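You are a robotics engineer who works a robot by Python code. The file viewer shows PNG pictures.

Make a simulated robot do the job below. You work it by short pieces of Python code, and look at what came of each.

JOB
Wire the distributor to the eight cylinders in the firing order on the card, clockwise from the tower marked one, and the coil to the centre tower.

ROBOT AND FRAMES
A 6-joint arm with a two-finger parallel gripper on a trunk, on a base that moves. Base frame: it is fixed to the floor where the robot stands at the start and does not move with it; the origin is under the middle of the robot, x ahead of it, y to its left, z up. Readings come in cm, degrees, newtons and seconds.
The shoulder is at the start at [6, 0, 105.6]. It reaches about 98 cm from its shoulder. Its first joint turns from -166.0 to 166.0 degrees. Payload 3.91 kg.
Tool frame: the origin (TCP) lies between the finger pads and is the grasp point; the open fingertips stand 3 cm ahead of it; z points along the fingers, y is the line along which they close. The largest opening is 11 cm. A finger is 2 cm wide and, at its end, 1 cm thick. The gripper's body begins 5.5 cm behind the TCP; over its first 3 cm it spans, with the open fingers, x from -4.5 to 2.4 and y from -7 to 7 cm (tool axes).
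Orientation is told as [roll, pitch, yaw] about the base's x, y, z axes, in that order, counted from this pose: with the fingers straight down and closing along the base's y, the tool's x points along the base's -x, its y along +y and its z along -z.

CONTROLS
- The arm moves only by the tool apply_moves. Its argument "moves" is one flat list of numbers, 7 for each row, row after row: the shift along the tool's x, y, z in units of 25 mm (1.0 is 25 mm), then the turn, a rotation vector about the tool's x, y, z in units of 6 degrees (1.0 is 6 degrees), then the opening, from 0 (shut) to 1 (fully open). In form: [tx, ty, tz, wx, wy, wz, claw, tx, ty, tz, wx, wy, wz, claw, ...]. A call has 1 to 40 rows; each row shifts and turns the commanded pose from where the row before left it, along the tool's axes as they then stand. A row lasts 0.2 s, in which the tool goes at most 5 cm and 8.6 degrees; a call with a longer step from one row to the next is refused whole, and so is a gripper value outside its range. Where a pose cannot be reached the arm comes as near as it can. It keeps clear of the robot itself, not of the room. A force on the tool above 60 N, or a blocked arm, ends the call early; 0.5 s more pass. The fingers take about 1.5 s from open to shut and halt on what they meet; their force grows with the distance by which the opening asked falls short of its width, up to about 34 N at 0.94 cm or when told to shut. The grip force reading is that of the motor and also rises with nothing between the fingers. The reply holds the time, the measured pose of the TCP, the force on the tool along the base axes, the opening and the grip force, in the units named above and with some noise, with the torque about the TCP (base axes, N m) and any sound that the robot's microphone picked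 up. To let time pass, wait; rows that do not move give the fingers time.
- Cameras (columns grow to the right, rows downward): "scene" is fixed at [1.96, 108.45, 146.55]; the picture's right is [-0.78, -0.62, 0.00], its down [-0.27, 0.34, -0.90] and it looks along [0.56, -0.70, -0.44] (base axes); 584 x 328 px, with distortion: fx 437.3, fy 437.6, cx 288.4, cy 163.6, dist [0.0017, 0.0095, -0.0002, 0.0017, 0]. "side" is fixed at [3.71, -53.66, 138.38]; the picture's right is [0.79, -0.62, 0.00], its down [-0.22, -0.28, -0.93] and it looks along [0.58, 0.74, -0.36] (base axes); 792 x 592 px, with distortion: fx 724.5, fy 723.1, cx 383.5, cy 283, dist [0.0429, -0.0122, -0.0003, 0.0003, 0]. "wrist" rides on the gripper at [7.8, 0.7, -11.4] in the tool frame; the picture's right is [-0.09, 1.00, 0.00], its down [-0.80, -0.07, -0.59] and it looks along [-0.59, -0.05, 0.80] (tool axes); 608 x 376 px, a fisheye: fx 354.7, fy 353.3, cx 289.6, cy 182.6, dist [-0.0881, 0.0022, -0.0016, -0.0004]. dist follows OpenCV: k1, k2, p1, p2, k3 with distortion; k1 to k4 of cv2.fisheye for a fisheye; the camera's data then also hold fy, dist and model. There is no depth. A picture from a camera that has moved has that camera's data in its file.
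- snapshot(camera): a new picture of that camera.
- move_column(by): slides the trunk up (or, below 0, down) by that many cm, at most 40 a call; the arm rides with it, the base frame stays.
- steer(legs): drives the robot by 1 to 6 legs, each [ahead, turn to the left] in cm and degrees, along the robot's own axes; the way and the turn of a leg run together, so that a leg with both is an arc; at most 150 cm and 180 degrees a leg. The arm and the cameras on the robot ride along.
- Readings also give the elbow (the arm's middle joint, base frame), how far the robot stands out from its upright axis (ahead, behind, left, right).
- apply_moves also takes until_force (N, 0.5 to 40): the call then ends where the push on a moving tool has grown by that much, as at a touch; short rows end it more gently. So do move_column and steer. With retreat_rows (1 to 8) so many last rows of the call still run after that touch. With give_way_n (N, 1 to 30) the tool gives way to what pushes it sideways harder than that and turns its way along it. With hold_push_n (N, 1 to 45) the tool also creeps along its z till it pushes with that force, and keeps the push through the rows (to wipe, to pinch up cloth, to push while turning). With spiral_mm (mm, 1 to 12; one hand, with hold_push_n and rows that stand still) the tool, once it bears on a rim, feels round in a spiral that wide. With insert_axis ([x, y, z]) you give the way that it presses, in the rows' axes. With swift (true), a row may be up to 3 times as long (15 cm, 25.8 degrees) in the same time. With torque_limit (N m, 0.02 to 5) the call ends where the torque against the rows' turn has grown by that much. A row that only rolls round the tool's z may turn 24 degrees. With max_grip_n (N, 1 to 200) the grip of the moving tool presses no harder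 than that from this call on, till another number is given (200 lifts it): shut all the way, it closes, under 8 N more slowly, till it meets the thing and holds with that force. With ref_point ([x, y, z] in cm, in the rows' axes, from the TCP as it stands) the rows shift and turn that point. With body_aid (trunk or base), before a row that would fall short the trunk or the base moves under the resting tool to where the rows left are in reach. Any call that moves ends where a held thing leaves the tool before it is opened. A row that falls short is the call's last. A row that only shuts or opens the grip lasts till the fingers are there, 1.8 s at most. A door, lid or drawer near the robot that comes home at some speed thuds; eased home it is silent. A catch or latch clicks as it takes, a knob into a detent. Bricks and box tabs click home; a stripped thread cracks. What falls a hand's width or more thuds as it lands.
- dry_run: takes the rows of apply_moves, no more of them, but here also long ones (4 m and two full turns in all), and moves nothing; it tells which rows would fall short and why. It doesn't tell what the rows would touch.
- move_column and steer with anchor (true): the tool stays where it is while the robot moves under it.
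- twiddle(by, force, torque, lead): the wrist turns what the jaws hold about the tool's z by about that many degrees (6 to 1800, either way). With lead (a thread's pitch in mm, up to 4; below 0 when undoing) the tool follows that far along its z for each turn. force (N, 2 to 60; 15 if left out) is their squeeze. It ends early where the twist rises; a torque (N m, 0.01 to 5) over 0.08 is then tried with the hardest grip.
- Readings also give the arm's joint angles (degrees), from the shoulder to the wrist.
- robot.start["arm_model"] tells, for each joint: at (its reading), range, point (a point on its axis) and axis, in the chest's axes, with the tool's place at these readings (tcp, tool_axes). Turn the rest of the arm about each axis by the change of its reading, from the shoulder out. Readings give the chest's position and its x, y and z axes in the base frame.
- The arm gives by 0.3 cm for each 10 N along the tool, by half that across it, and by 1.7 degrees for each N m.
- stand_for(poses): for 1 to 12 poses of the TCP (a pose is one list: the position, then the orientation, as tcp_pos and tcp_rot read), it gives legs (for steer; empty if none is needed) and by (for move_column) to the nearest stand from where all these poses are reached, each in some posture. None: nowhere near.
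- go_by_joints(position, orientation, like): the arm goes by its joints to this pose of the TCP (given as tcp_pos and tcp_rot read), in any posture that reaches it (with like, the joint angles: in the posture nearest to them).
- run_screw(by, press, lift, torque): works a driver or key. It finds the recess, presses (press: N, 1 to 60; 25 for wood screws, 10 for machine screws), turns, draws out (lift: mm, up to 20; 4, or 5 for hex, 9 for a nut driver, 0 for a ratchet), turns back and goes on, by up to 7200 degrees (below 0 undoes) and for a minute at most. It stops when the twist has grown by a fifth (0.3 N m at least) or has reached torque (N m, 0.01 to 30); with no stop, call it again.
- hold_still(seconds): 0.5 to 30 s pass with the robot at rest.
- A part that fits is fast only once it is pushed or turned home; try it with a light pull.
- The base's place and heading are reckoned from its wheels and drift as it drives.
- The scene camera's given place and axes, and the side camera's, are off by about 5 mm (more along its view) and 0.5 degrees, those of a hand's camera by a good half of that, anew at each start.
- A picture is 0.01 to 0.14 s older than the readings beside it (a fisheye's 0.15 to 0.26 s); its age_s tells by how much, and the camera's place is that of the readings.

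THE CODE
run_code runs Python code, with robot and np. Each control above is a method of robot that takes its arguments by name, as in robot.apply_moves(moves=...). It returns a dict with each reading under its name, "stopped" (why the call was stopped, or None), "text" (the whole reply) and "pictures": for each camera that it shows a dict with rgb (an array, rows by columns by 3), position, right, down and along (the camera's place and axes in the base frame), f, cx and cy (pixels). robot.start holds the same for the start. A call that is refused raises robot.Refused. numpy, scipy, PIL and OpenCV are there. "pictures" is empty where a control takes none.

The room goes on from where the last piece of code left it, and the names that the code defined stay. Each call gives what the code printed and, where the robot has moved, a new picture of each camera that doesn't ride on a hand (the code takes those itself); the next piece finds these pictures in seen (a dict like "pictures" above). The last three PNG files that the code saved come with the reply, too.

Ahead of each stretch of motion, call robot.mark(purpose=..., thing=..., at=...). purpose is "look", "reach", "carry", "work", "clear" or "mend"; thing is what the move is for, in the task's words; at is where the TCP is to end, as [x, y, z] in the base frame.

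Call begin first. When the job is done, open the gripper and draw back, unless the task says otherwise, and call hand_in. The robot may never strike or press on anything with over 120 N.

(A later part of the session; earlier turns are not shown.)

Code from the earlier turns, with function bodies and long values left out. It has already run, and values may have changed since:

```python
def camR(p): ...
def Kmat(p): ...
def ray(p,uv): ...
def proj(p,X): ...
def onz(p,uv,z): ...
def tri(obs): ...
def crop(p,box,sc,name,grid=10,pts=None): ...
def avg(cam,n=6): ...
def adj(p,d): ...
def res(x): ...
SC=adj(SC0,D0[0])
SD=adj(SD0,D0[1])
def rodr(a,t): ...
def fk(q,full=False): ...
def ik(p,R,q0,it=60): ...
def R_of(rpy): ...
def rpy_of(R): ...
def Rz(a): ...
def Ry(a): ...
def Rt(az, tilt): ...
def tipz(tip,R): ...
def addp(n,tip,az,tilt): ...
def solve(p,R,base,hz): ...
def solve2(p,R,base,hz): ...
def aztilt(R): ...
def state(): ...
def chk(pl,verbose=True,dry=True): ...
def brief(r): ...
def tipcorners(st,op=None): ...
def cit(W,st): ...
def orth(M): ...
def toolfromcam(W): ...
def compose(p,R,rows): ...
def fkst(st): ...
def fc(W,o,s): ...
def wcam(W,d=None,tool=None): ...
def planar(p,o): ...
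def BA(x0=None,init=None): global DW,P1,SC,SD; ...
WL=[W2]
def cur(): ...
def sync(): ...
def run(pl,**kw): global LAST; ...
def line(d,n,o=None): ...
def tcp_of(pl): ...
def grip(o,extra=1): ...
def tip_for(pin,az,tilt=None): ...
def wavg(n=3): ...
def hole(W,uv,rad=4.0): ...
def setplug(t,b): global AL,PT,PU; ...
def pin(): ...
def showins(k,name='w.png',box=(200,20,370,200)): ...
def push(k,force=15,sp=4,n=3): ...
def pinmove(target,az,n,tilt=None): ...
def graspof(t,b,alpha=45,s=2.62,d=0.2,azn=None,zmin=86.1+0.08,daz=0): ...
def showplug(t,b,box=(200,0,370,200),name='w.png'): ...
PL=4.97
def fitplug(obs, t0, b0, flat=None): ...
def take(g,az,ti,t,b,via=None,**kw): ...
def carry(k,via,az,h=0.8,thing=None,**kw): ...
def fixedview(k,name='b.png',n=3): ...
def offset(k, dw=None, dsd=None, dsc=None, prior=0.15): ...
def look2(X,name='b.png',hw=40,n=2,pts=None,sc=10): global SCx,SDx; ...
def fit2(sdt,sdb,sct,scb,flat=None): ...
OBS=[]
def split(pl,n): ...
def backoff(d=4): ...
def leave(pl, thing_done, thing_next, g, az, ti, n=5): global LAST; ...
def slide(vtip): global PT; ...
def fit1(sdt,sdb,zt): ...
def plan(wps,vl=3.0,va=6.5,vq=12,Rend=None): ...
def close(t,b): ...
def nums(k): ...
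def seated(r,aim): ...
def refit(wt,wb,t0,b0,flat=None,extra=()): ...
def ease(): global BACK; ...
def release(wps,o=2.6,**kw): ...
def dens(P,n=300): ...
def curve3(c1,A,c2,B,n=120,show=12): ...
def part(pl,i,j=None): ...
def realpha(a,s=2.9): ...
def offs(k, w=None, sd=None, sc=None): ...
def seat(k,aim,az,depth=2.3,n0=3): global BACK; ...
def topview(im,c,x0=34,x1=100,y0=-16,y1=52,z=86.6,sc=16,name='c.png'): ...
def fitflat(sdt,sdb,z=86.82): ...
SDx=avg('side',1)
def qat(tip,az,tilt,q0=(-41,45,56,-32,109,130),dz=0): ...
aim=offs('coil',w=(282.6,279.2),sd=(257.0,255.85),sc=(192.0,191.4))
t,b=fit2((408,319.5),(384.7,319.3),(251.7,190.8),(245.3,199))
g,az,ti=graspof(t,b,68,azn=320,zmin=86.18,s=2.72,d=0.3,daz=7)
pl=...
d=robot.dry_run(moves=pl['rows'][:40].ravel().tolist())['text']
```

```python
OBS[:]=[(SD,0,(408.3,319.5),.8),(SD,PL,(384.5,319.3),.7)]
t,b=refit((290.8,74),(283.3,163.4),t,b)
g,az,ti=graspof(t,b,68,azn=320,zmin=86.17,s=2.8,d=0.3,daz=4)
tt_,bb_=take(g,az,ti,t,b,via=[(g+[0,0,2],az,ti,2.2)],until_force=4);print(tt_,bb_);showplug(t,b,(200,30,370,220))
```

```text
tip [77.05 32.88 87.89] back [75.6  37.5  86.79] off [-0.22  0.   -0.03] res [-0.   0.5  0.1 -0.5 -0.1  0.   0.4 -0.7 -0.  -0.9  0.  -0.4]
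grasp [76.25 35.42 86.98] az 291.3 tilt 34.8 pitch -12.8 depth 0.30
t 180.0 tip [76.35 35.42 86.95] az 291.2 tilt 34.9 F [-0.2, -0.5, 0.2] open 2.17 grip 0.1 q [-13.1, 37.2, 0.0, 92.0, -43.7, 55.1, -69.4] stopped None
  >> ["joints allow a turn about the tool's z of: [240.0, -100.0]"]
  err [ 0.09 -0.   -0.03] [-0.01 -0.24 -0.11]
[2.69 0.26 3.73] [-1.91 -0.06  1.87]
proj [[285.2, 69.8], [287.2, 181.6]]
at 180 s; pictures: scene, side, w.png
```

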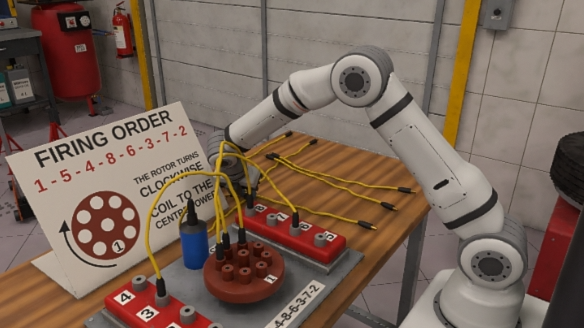

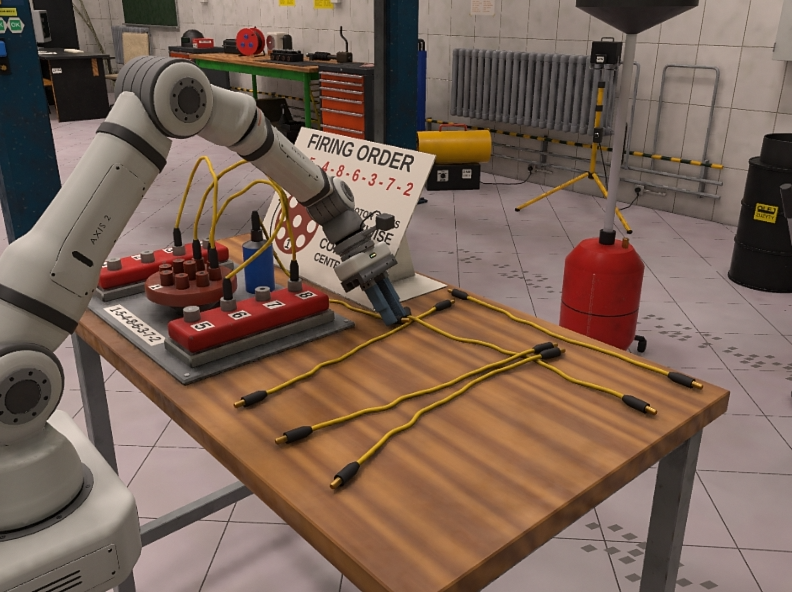

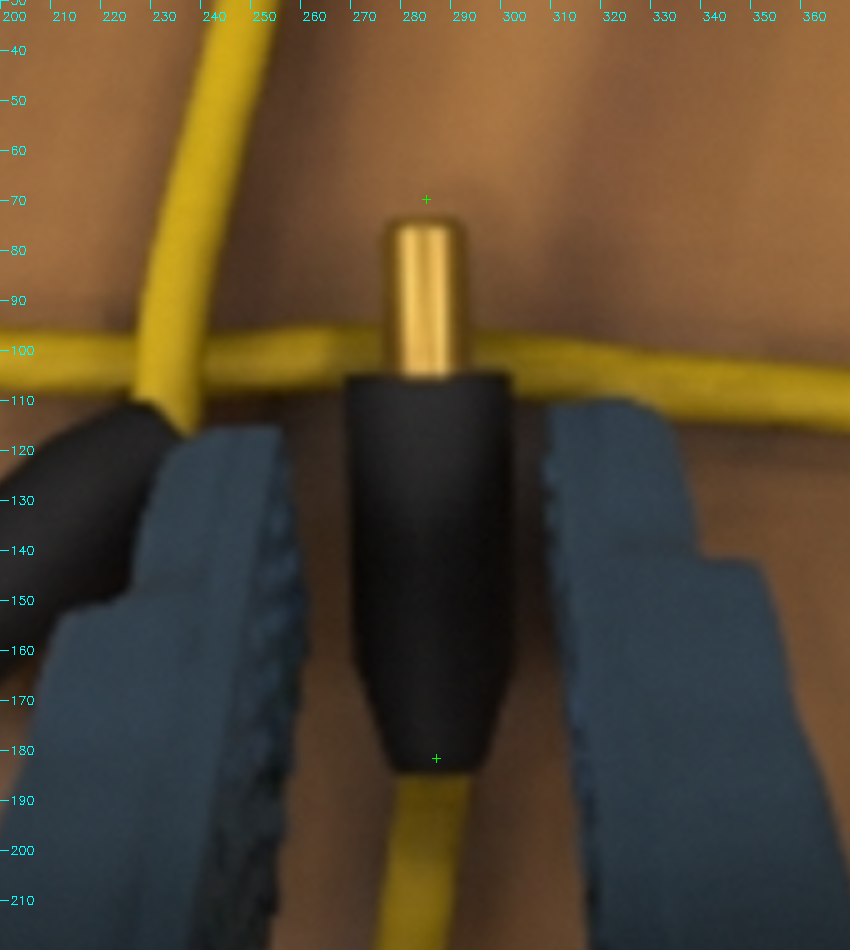

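```python
ok=close(t,b);slide(74)
S=P1['Z'];tip0=state()[0]
pl=carry('Z',[(tip0+[-0.5,-1,6],290,32),((74,38,107),272,5),((69,50,120),232,-28),((60,60,122.5),198,-38),((50.5,62,117),184,-50),(tip_for(S+[-1.2,0,7],182),182,-64)],182,thing='fourth lead to the centre tower')
```

```text
t 180.6 tip [76.34 35.28 87.02] az 291.2 tilt 34.9 F [0.3, 0.1, 0.8] open 1.33 grip 34.2 q [-13.1, 37.1, 0.0, 91.9, -43.7, 55.2, -69.5] stopped None
  >> ['mean force: [0.16, 0.2, 0.02]', "joints allow a turn about the tool's z of: [240.0, -100.0]"]
alpha 67.98821006905413
[2.55 0.02 3.71] [-2.05  0.02  1.85]
slide -0.03
rows 35 qmin [ -62.  -11.   64. -102.   51.  -87.] qmax [ -3.  37. 139.  20.  88. 144.] maxstep [ 5.  4.  5.  9.  5. 12.] end [ -61.    7.  139. -102.   56.  144.] ikerr 0.000
every row is in reach
at 181 s; pictures: scene, side
```

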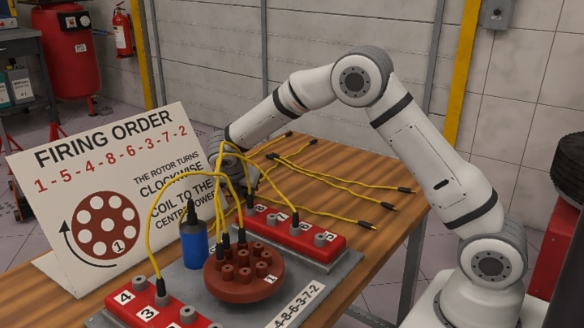

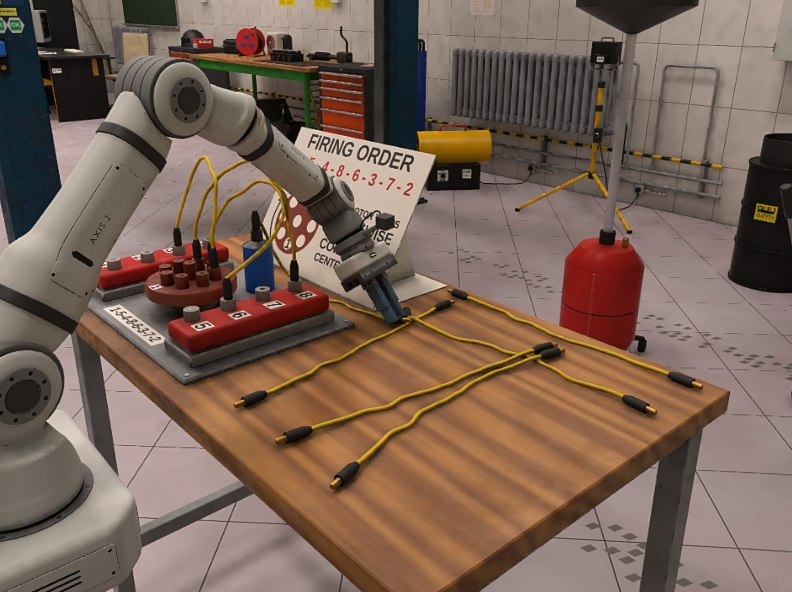

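```python
n=[i for i,(p,R) in enumerate(pl['poses']) if (p+3*R[:,2])[0]<58][0]+1
run(part(pl,0,n));SDx=avg('side',1);crop(SDx,(100,30,400,330),4,'c.png',20);
```

```text
t 185.9 tip [ 57.89  60.91 122.15] az 194.3 tilt -40.3 F [0.0, -0.2, 1.1] open 1.33 grip 33.9 q [-38.9, -5.8, 0.0, 97.1, -20.7, 53.2, 33.3] stopped None
  >> ["joints allow a turn about the tool's z of: [140.0, -200.0]"]
  err [0.05 0.28 0.05] [ 0.1  -0.05  0.21]
at 186 s; pictures: scene, side, c.png
```

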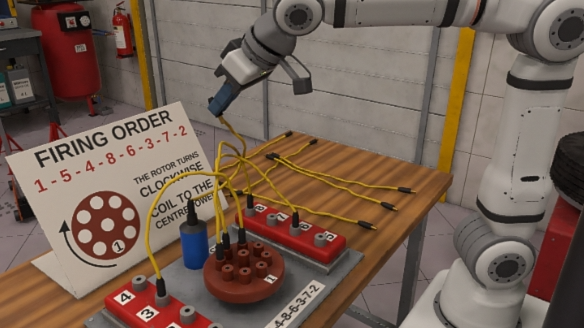

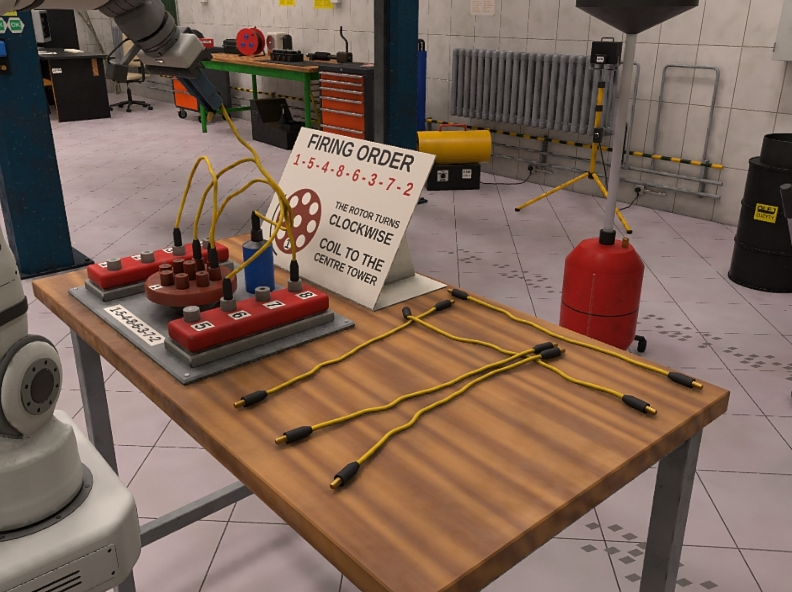

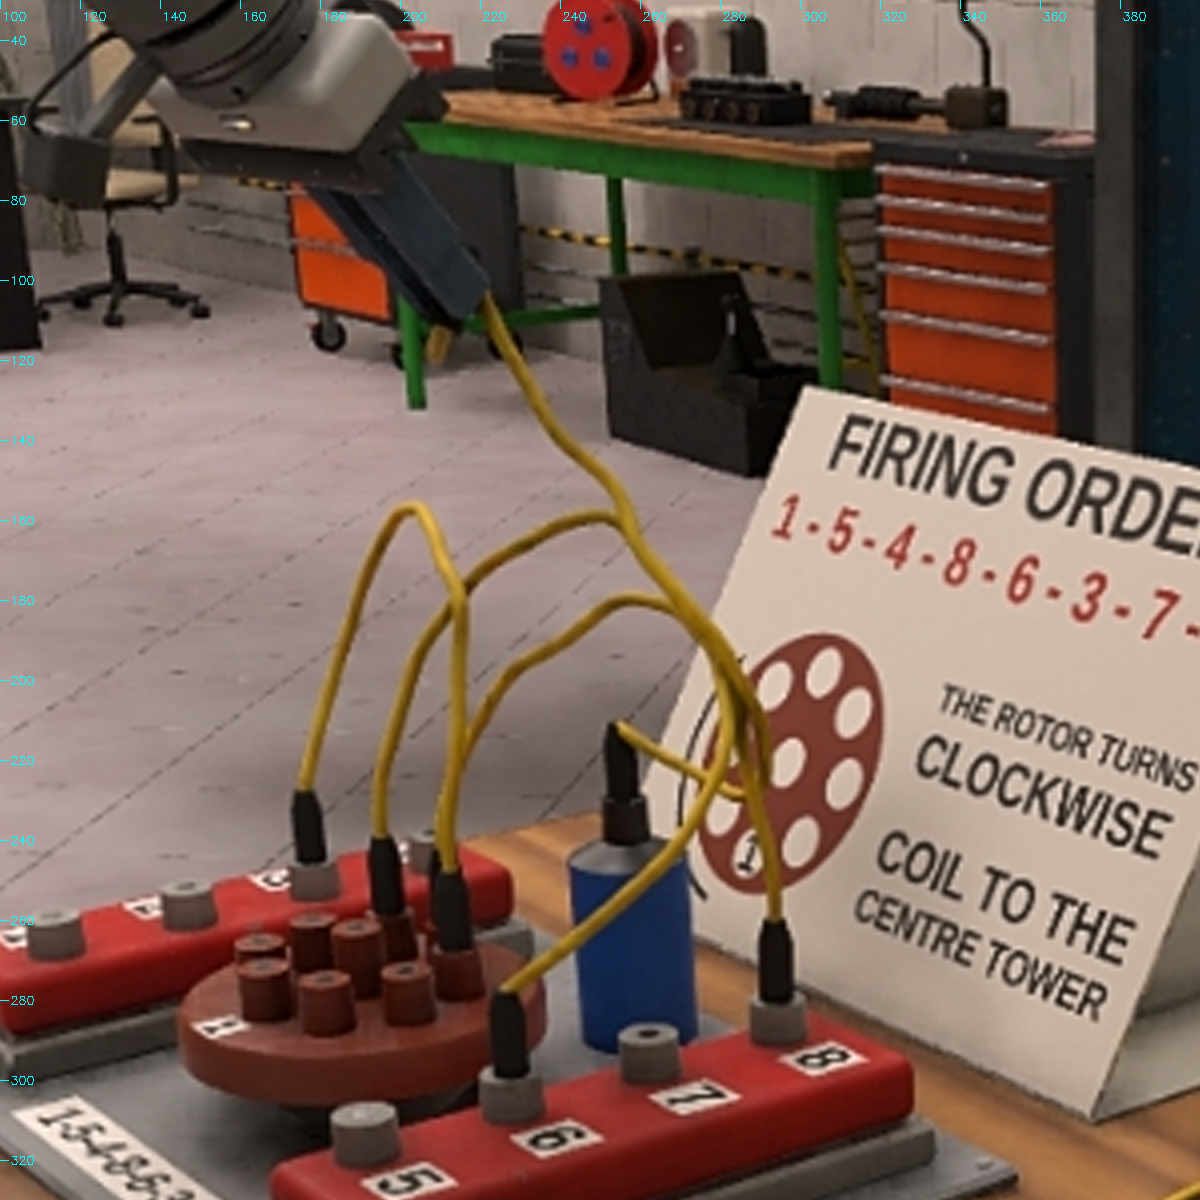

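```python
pl=carry('Z',[((50,63.5,117),182,-50),(tip_for(S+[-1.5,0.5,7],178),178,-64)],178,thing='fourth lead to the centre tower')
run(pl);WL[0]=wavg(2);showins('Z');fixedview('Z');nums('Z')
```

```text
rows 12 qmin [-64.  -9.  97. -97.  53.  33.] qmax [-39.   8. 137. -21.  58. 142.] maxstep [ 5.  4.  5.  9.  2. 12.] end [-62.   8. 137. -97.  58. 142.] ikerr 0.000
every row is in reach
t 188.7 tip [51.41 62.38 98.65] az 177.8 tilt -67.9 F [0.0, 0.4, -0.2] open 1.33 grip 33.7 q [-62.5, 8.0, 0.0, 137.8, -96.5, 58.5, 142.9] stopped None
  >> ["joints allow a turn about the tool's z of: [30.0, -310.0]"]
  err [-0.16 -0.02 -0.38] [-0.08  0.14 -0.19]
pin-socket [-0.17 -0.03  0.41]
[[187.78, 259.68], [188.83, 261.67]]
[[243.67, 250.57], [243.0, 252.1]]
wrist pin, hole [[279.9, 74.0], [280.3, 65.0]]
at 189 s; pictures: scene, side, w.png, b.png
```

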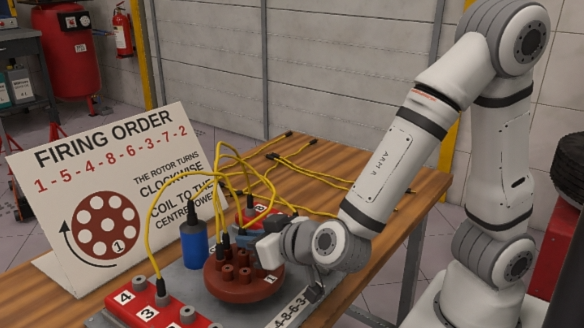

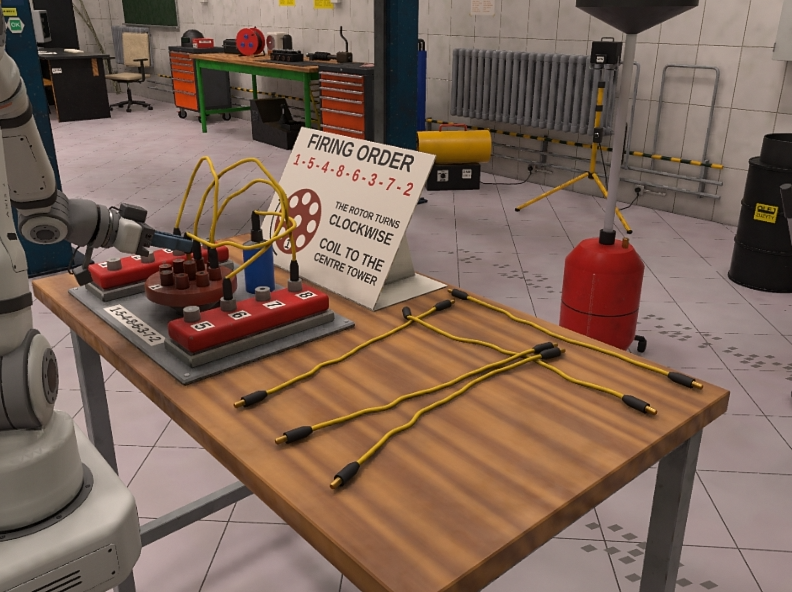

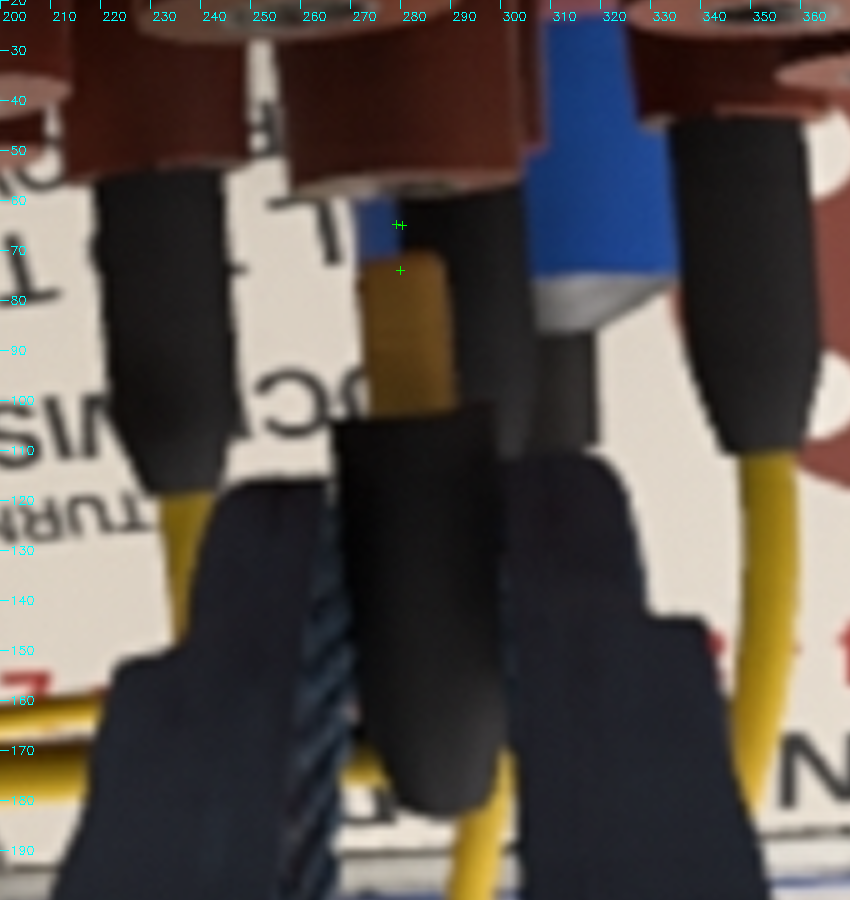

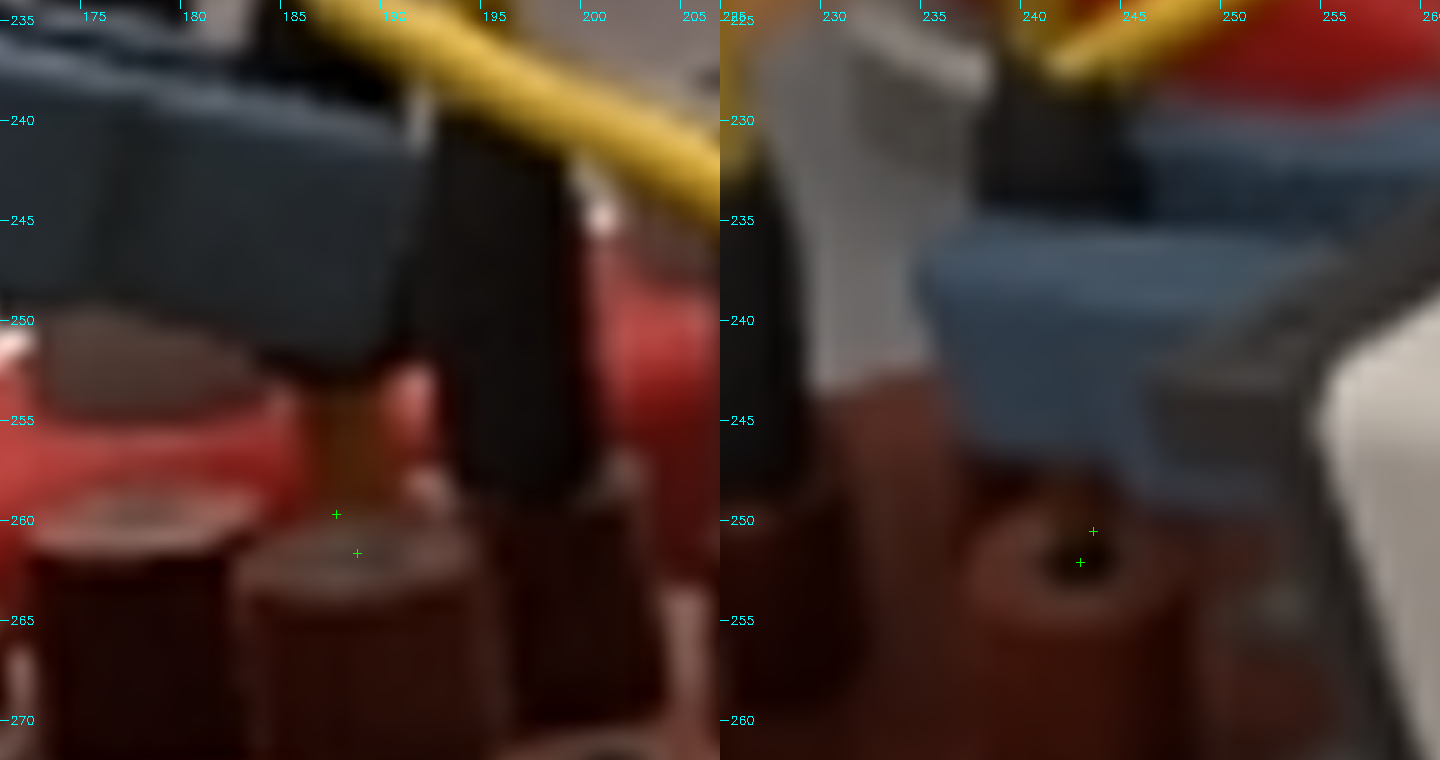

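```python
SDx=avg('side',3);SCx=avg('scene',3)
crop(SDx,(160,140,330,310),7,'c.png',10);crop(SCx,(175,130,315,260),8,'b.png',10);crop(WL[0],(0,0,608,260),2.7,'w.png',50);
```

```text
at 189 s; pictures: c.png, b.png, w.png
```

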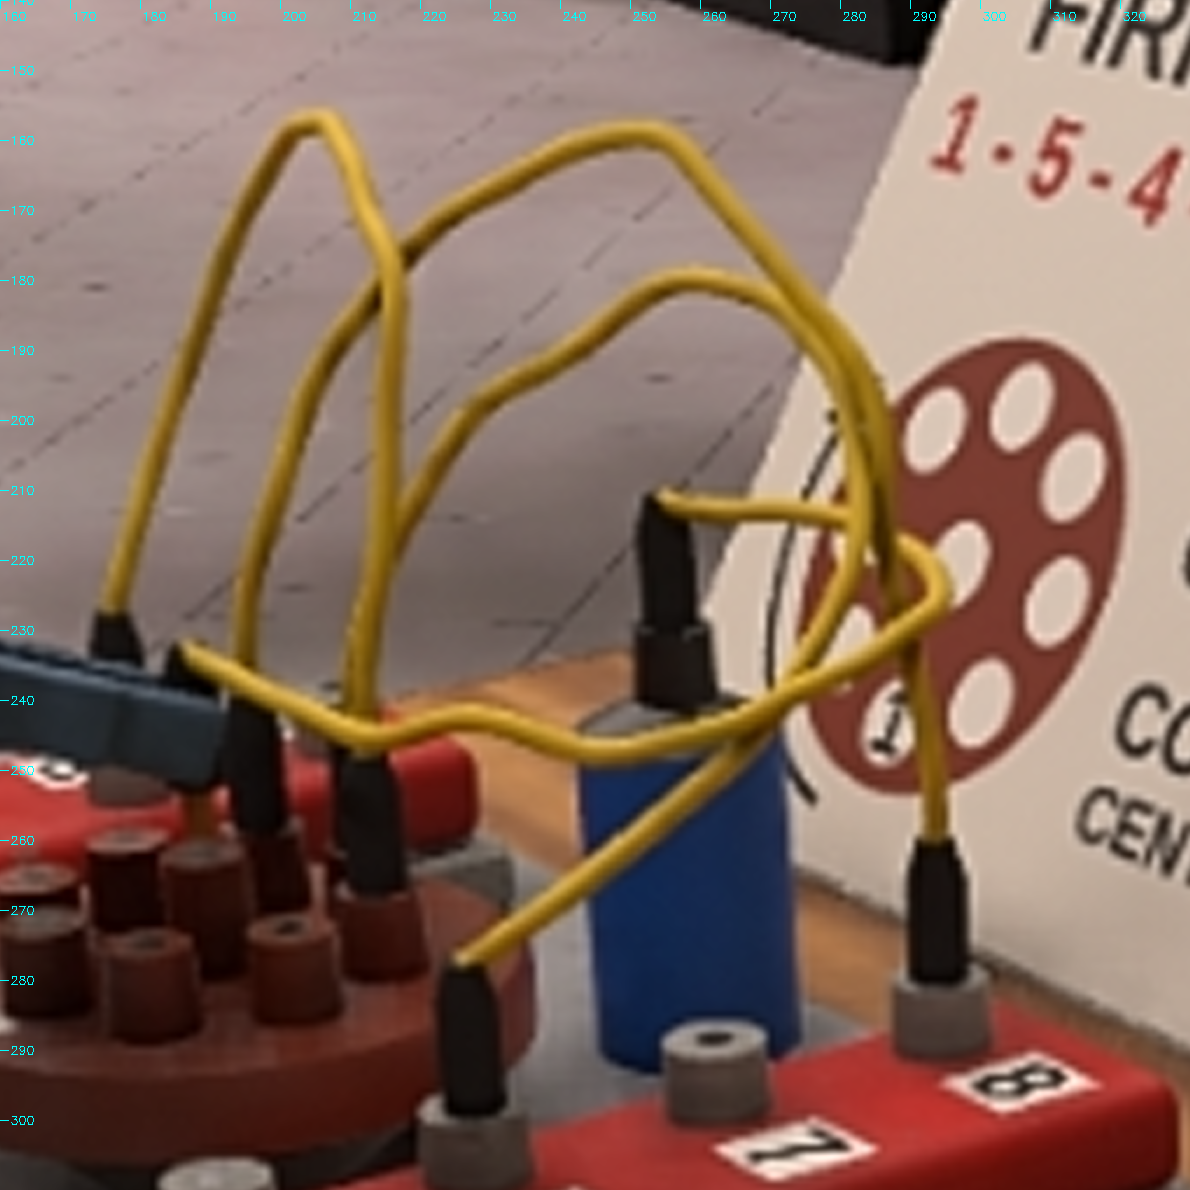

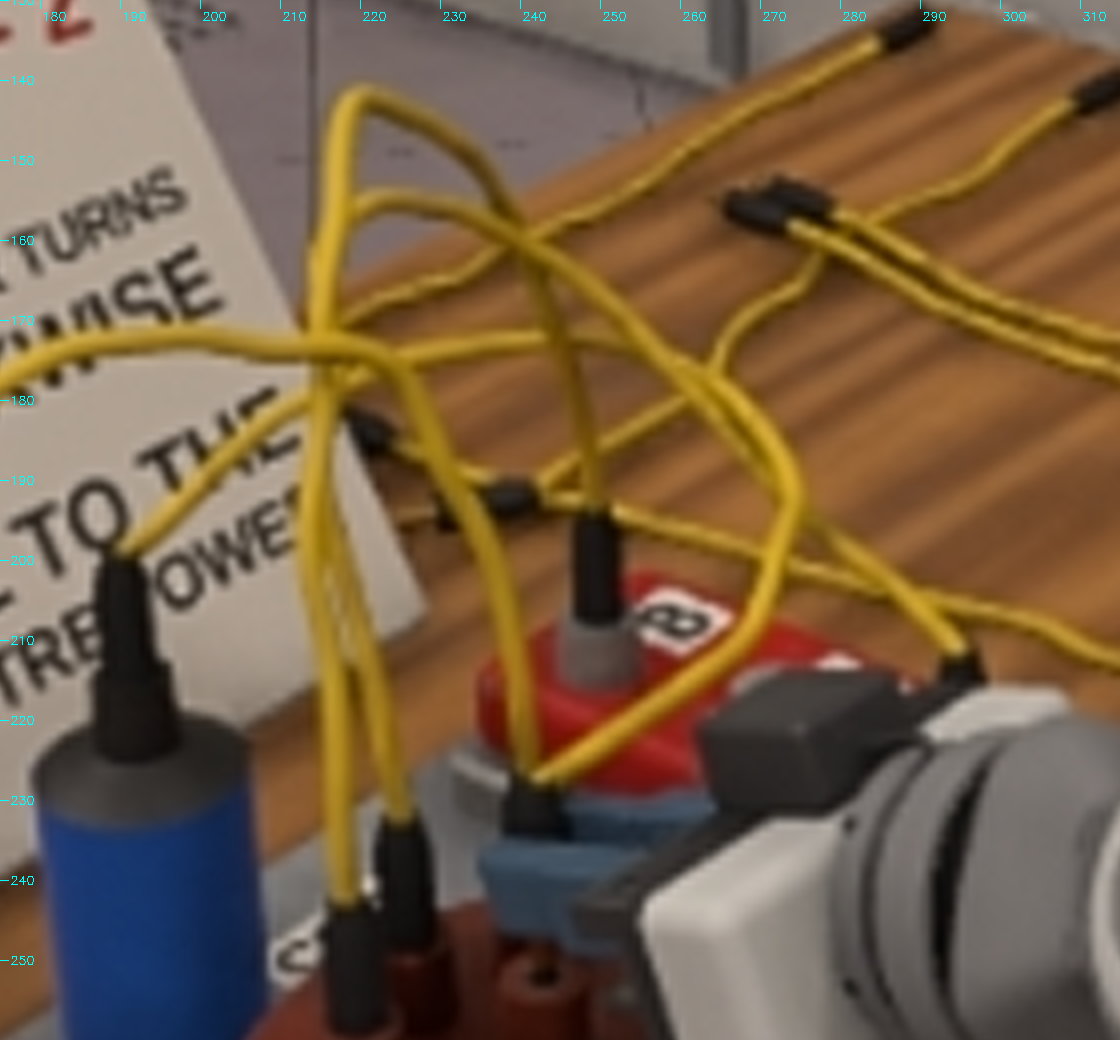

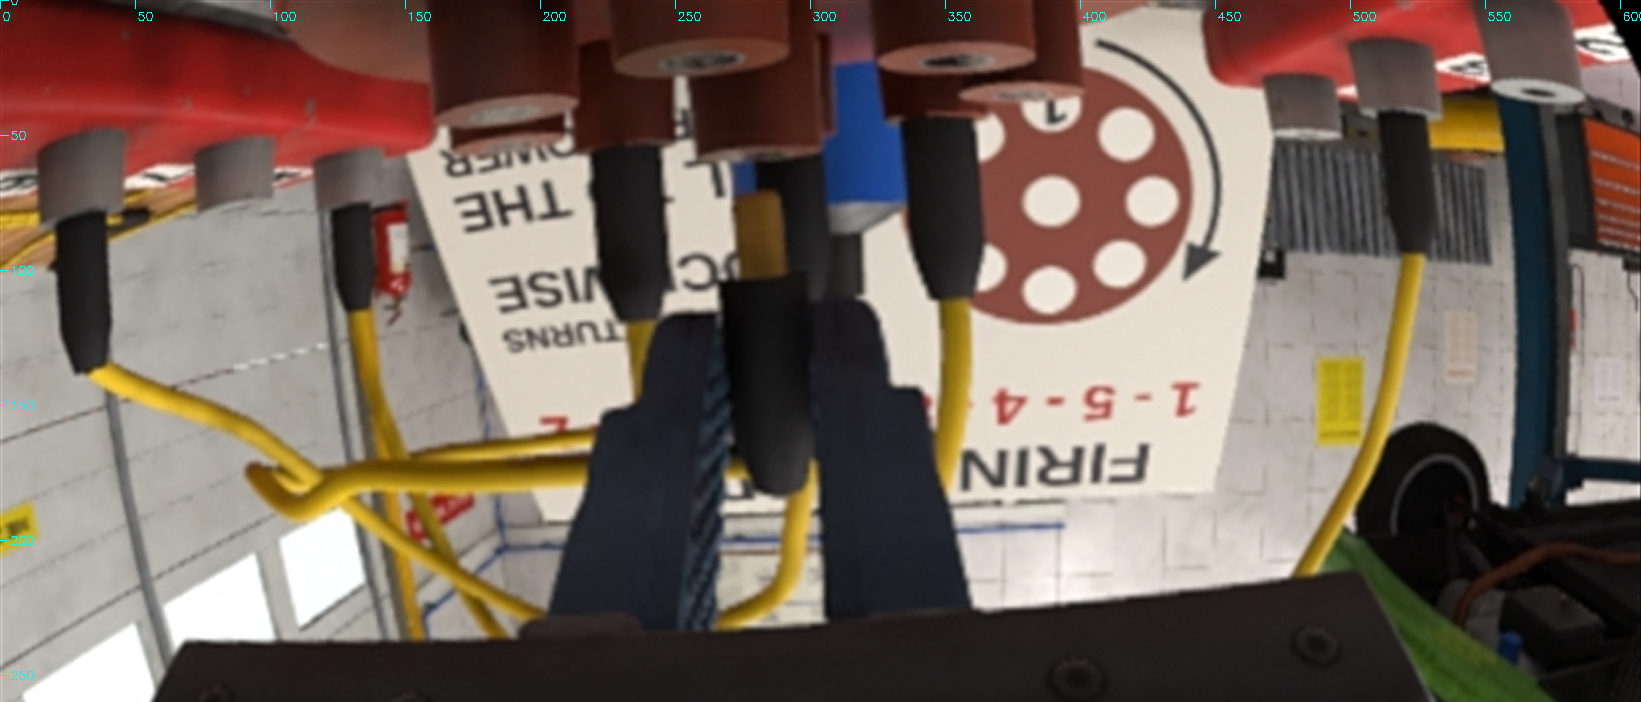

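```python
CZ=curve3(SD,[(186,233),(200,240),(213,245.5),(226,242.5),(238,245),(250,247),(266,243),(280,235),(291,229),(294,224),(290,218),(280,214),(266,213),(254,212)],SC,[(242,228),(255,220),(267,211),(271,203),(274,192),(271,185),(263,177),(250,172.5),(235,173.5),(222,176),(210,182),(200,191),(190,199)],show=16)
```

```text
len 39.4 maxgap 0.23
[[51.3, 62.3, 101.0], [51.5, 59.7, 100.8], [51.5, 57.1, 100.8], [52.1, 54.5, 100.6], [53.0, 52.2, 101.4], [54.3, 49.9, 101.5], [56.1, 48.0, 101.1], [58.4, 46.9, 101.7], [60.9, 46.9, 102.5], [63.3, 47.7, 102.8], [65.2, 49.6, 102.8], [66.4, 51.9, 102.9], [66.4, 54.5, 103.2], [66.4, 57.2, 102.9], [65.8, 59.7, 102.5], [65.3, 62.3, 102.2]]
at 189 s; pictures: none, as the robot has not moved
```

```python
sync();WL[0]=wavg(2);showins('Z');fixedview('Z');nums('Z')
```

```text
pin-socket [-0.17 -0.03  0.41]
[[187.78, 259.68], [188.83, 261.67]]
[[243.67, 250.57], [243.0, 252.1]]
wrist pin, hole [[279.9, 74.0], [280.3, 65.0]]
at 189 s; pictures: w.png, b.png
```

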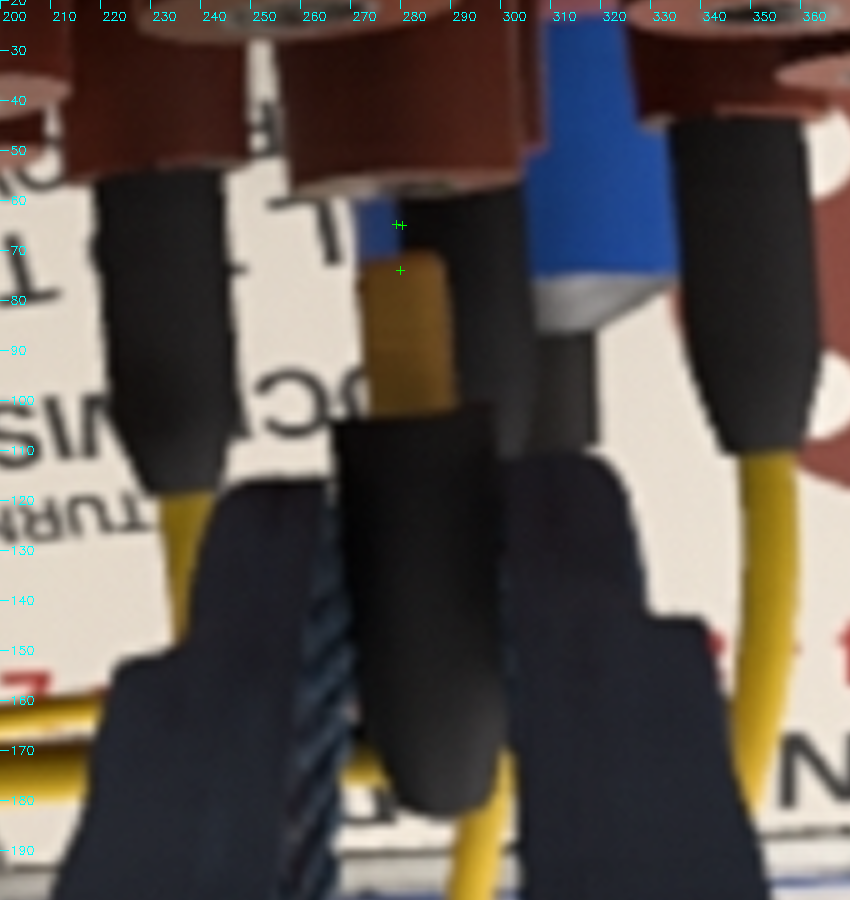

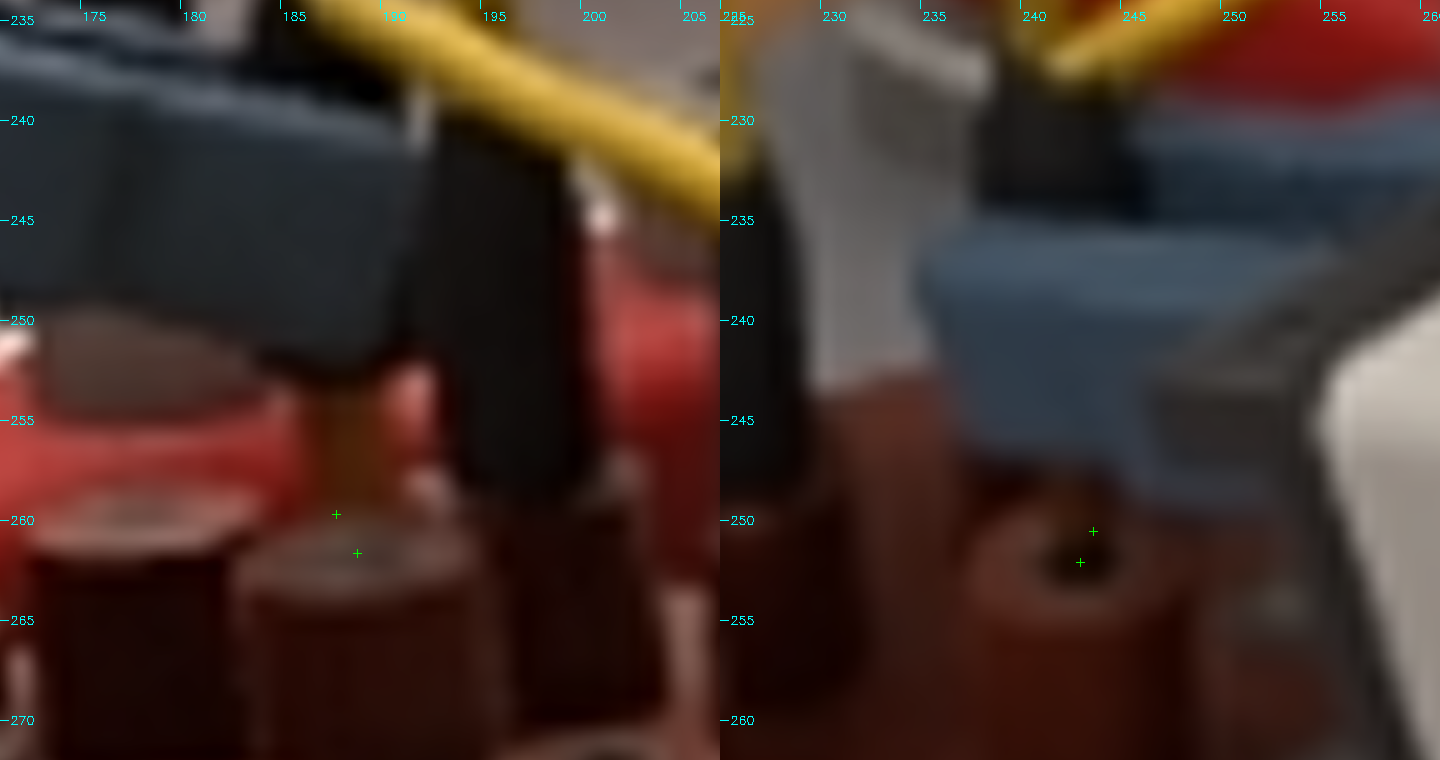

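```python
slide(70.5)
aim=offs('Z',w=(280.3,280.3),sd=(188.75,188.8));aim[2]=pin()[2]-0.58
r=seat('Z',aim,178,n0=2);showins('Z',name='a.png')
```

```text
slide 0.16
d [np.float64(0.683893598404893), np.float64(0.911639477564222), None]
delta [0.16 0.01] true offset [-0.01 -0.02]
t 189.5 tip [51.42 62.29 98.6 ] az 177.8 tilt -67.8 F [0.0, -0.2, 0.4] open 1.33 grip 33.9 q [-62.4, 8.3, 0.0, 137.7, -96.7, 58.5, 143.2] stopped None
  >> ["joints allow a turn about the tool's z of: [20.0, -310.0]"]
  err [ 0.01 -0.09  0.28] [-0.1   0.15 -0.21]
  off [ 0.   -0.11  0.53]
t 191.7 tip [51.22 62.45 96.92] az 178.2 tilt -70.0 F [-3.0, -3.4, 3.1] open 1.33 grip 34.0 q [-63.0, 11.6, 0.0, 139.2, -100.8, 61.1, 149.7] stopped stopped in row 8: the force on the tool changed by as much as was asked; the commanded pose now lies on the row's line, as far along as the tool got
  >> ["joints allow a turn about the tool's z of: [20.0, -320.0]", 'heard: snap', "stopped in row 8: the force on the tool changed by as much as was asked; the commanded pose now lies on the row's line, as far along as the tool got"]
pin-socket [-0.08  0.06 -1.15]
pin-socket [-0.24  0.05 -1.48]
at 192 s; pictures: scene, side, a.png
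```

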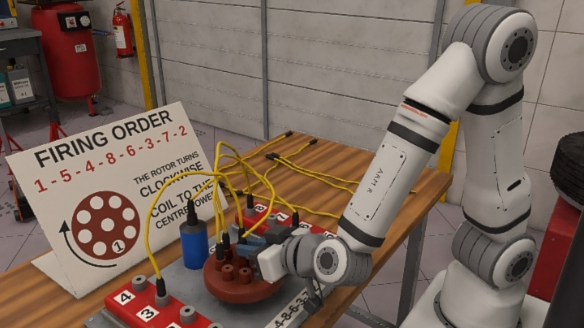

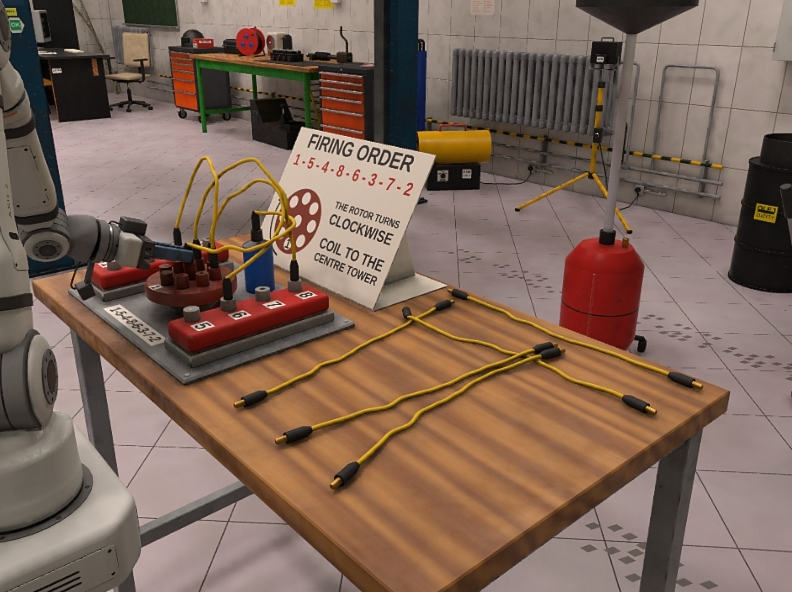

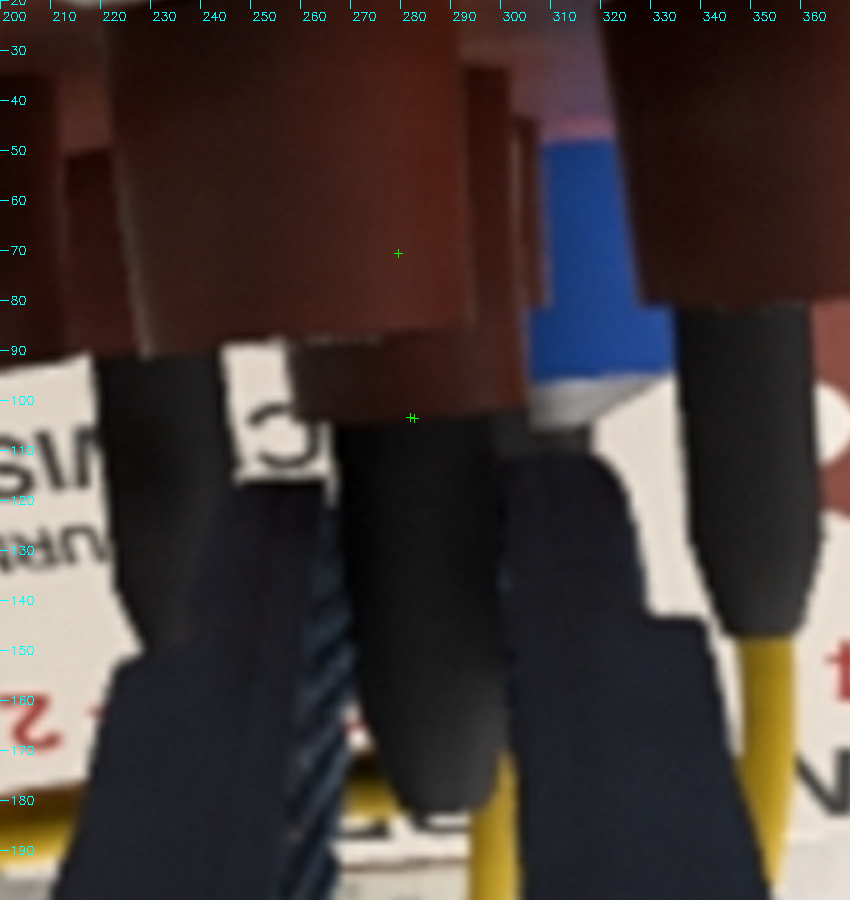

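```python
print(state())
```

```text
(array([51.22, 62.45, 96.92]), np.float64(178.15040622932926), np.float64(-70.00239492366424))
at 192 s; pictures: none, as the robot has not moved
```

```python
SDx=avg('side',3);SCx=avg('scene',3);WL[0]=wavg(2)
crop(SDx,(0,0,792,592),2,'a.png',50);crop(SCx,(0,0,584,328),2.5,'b.png',50);crop(WL[0],(0,0,608,376),2,'w.png',50);
```

```text
at 192 s; pictures: a.png, b.png, w.png
```

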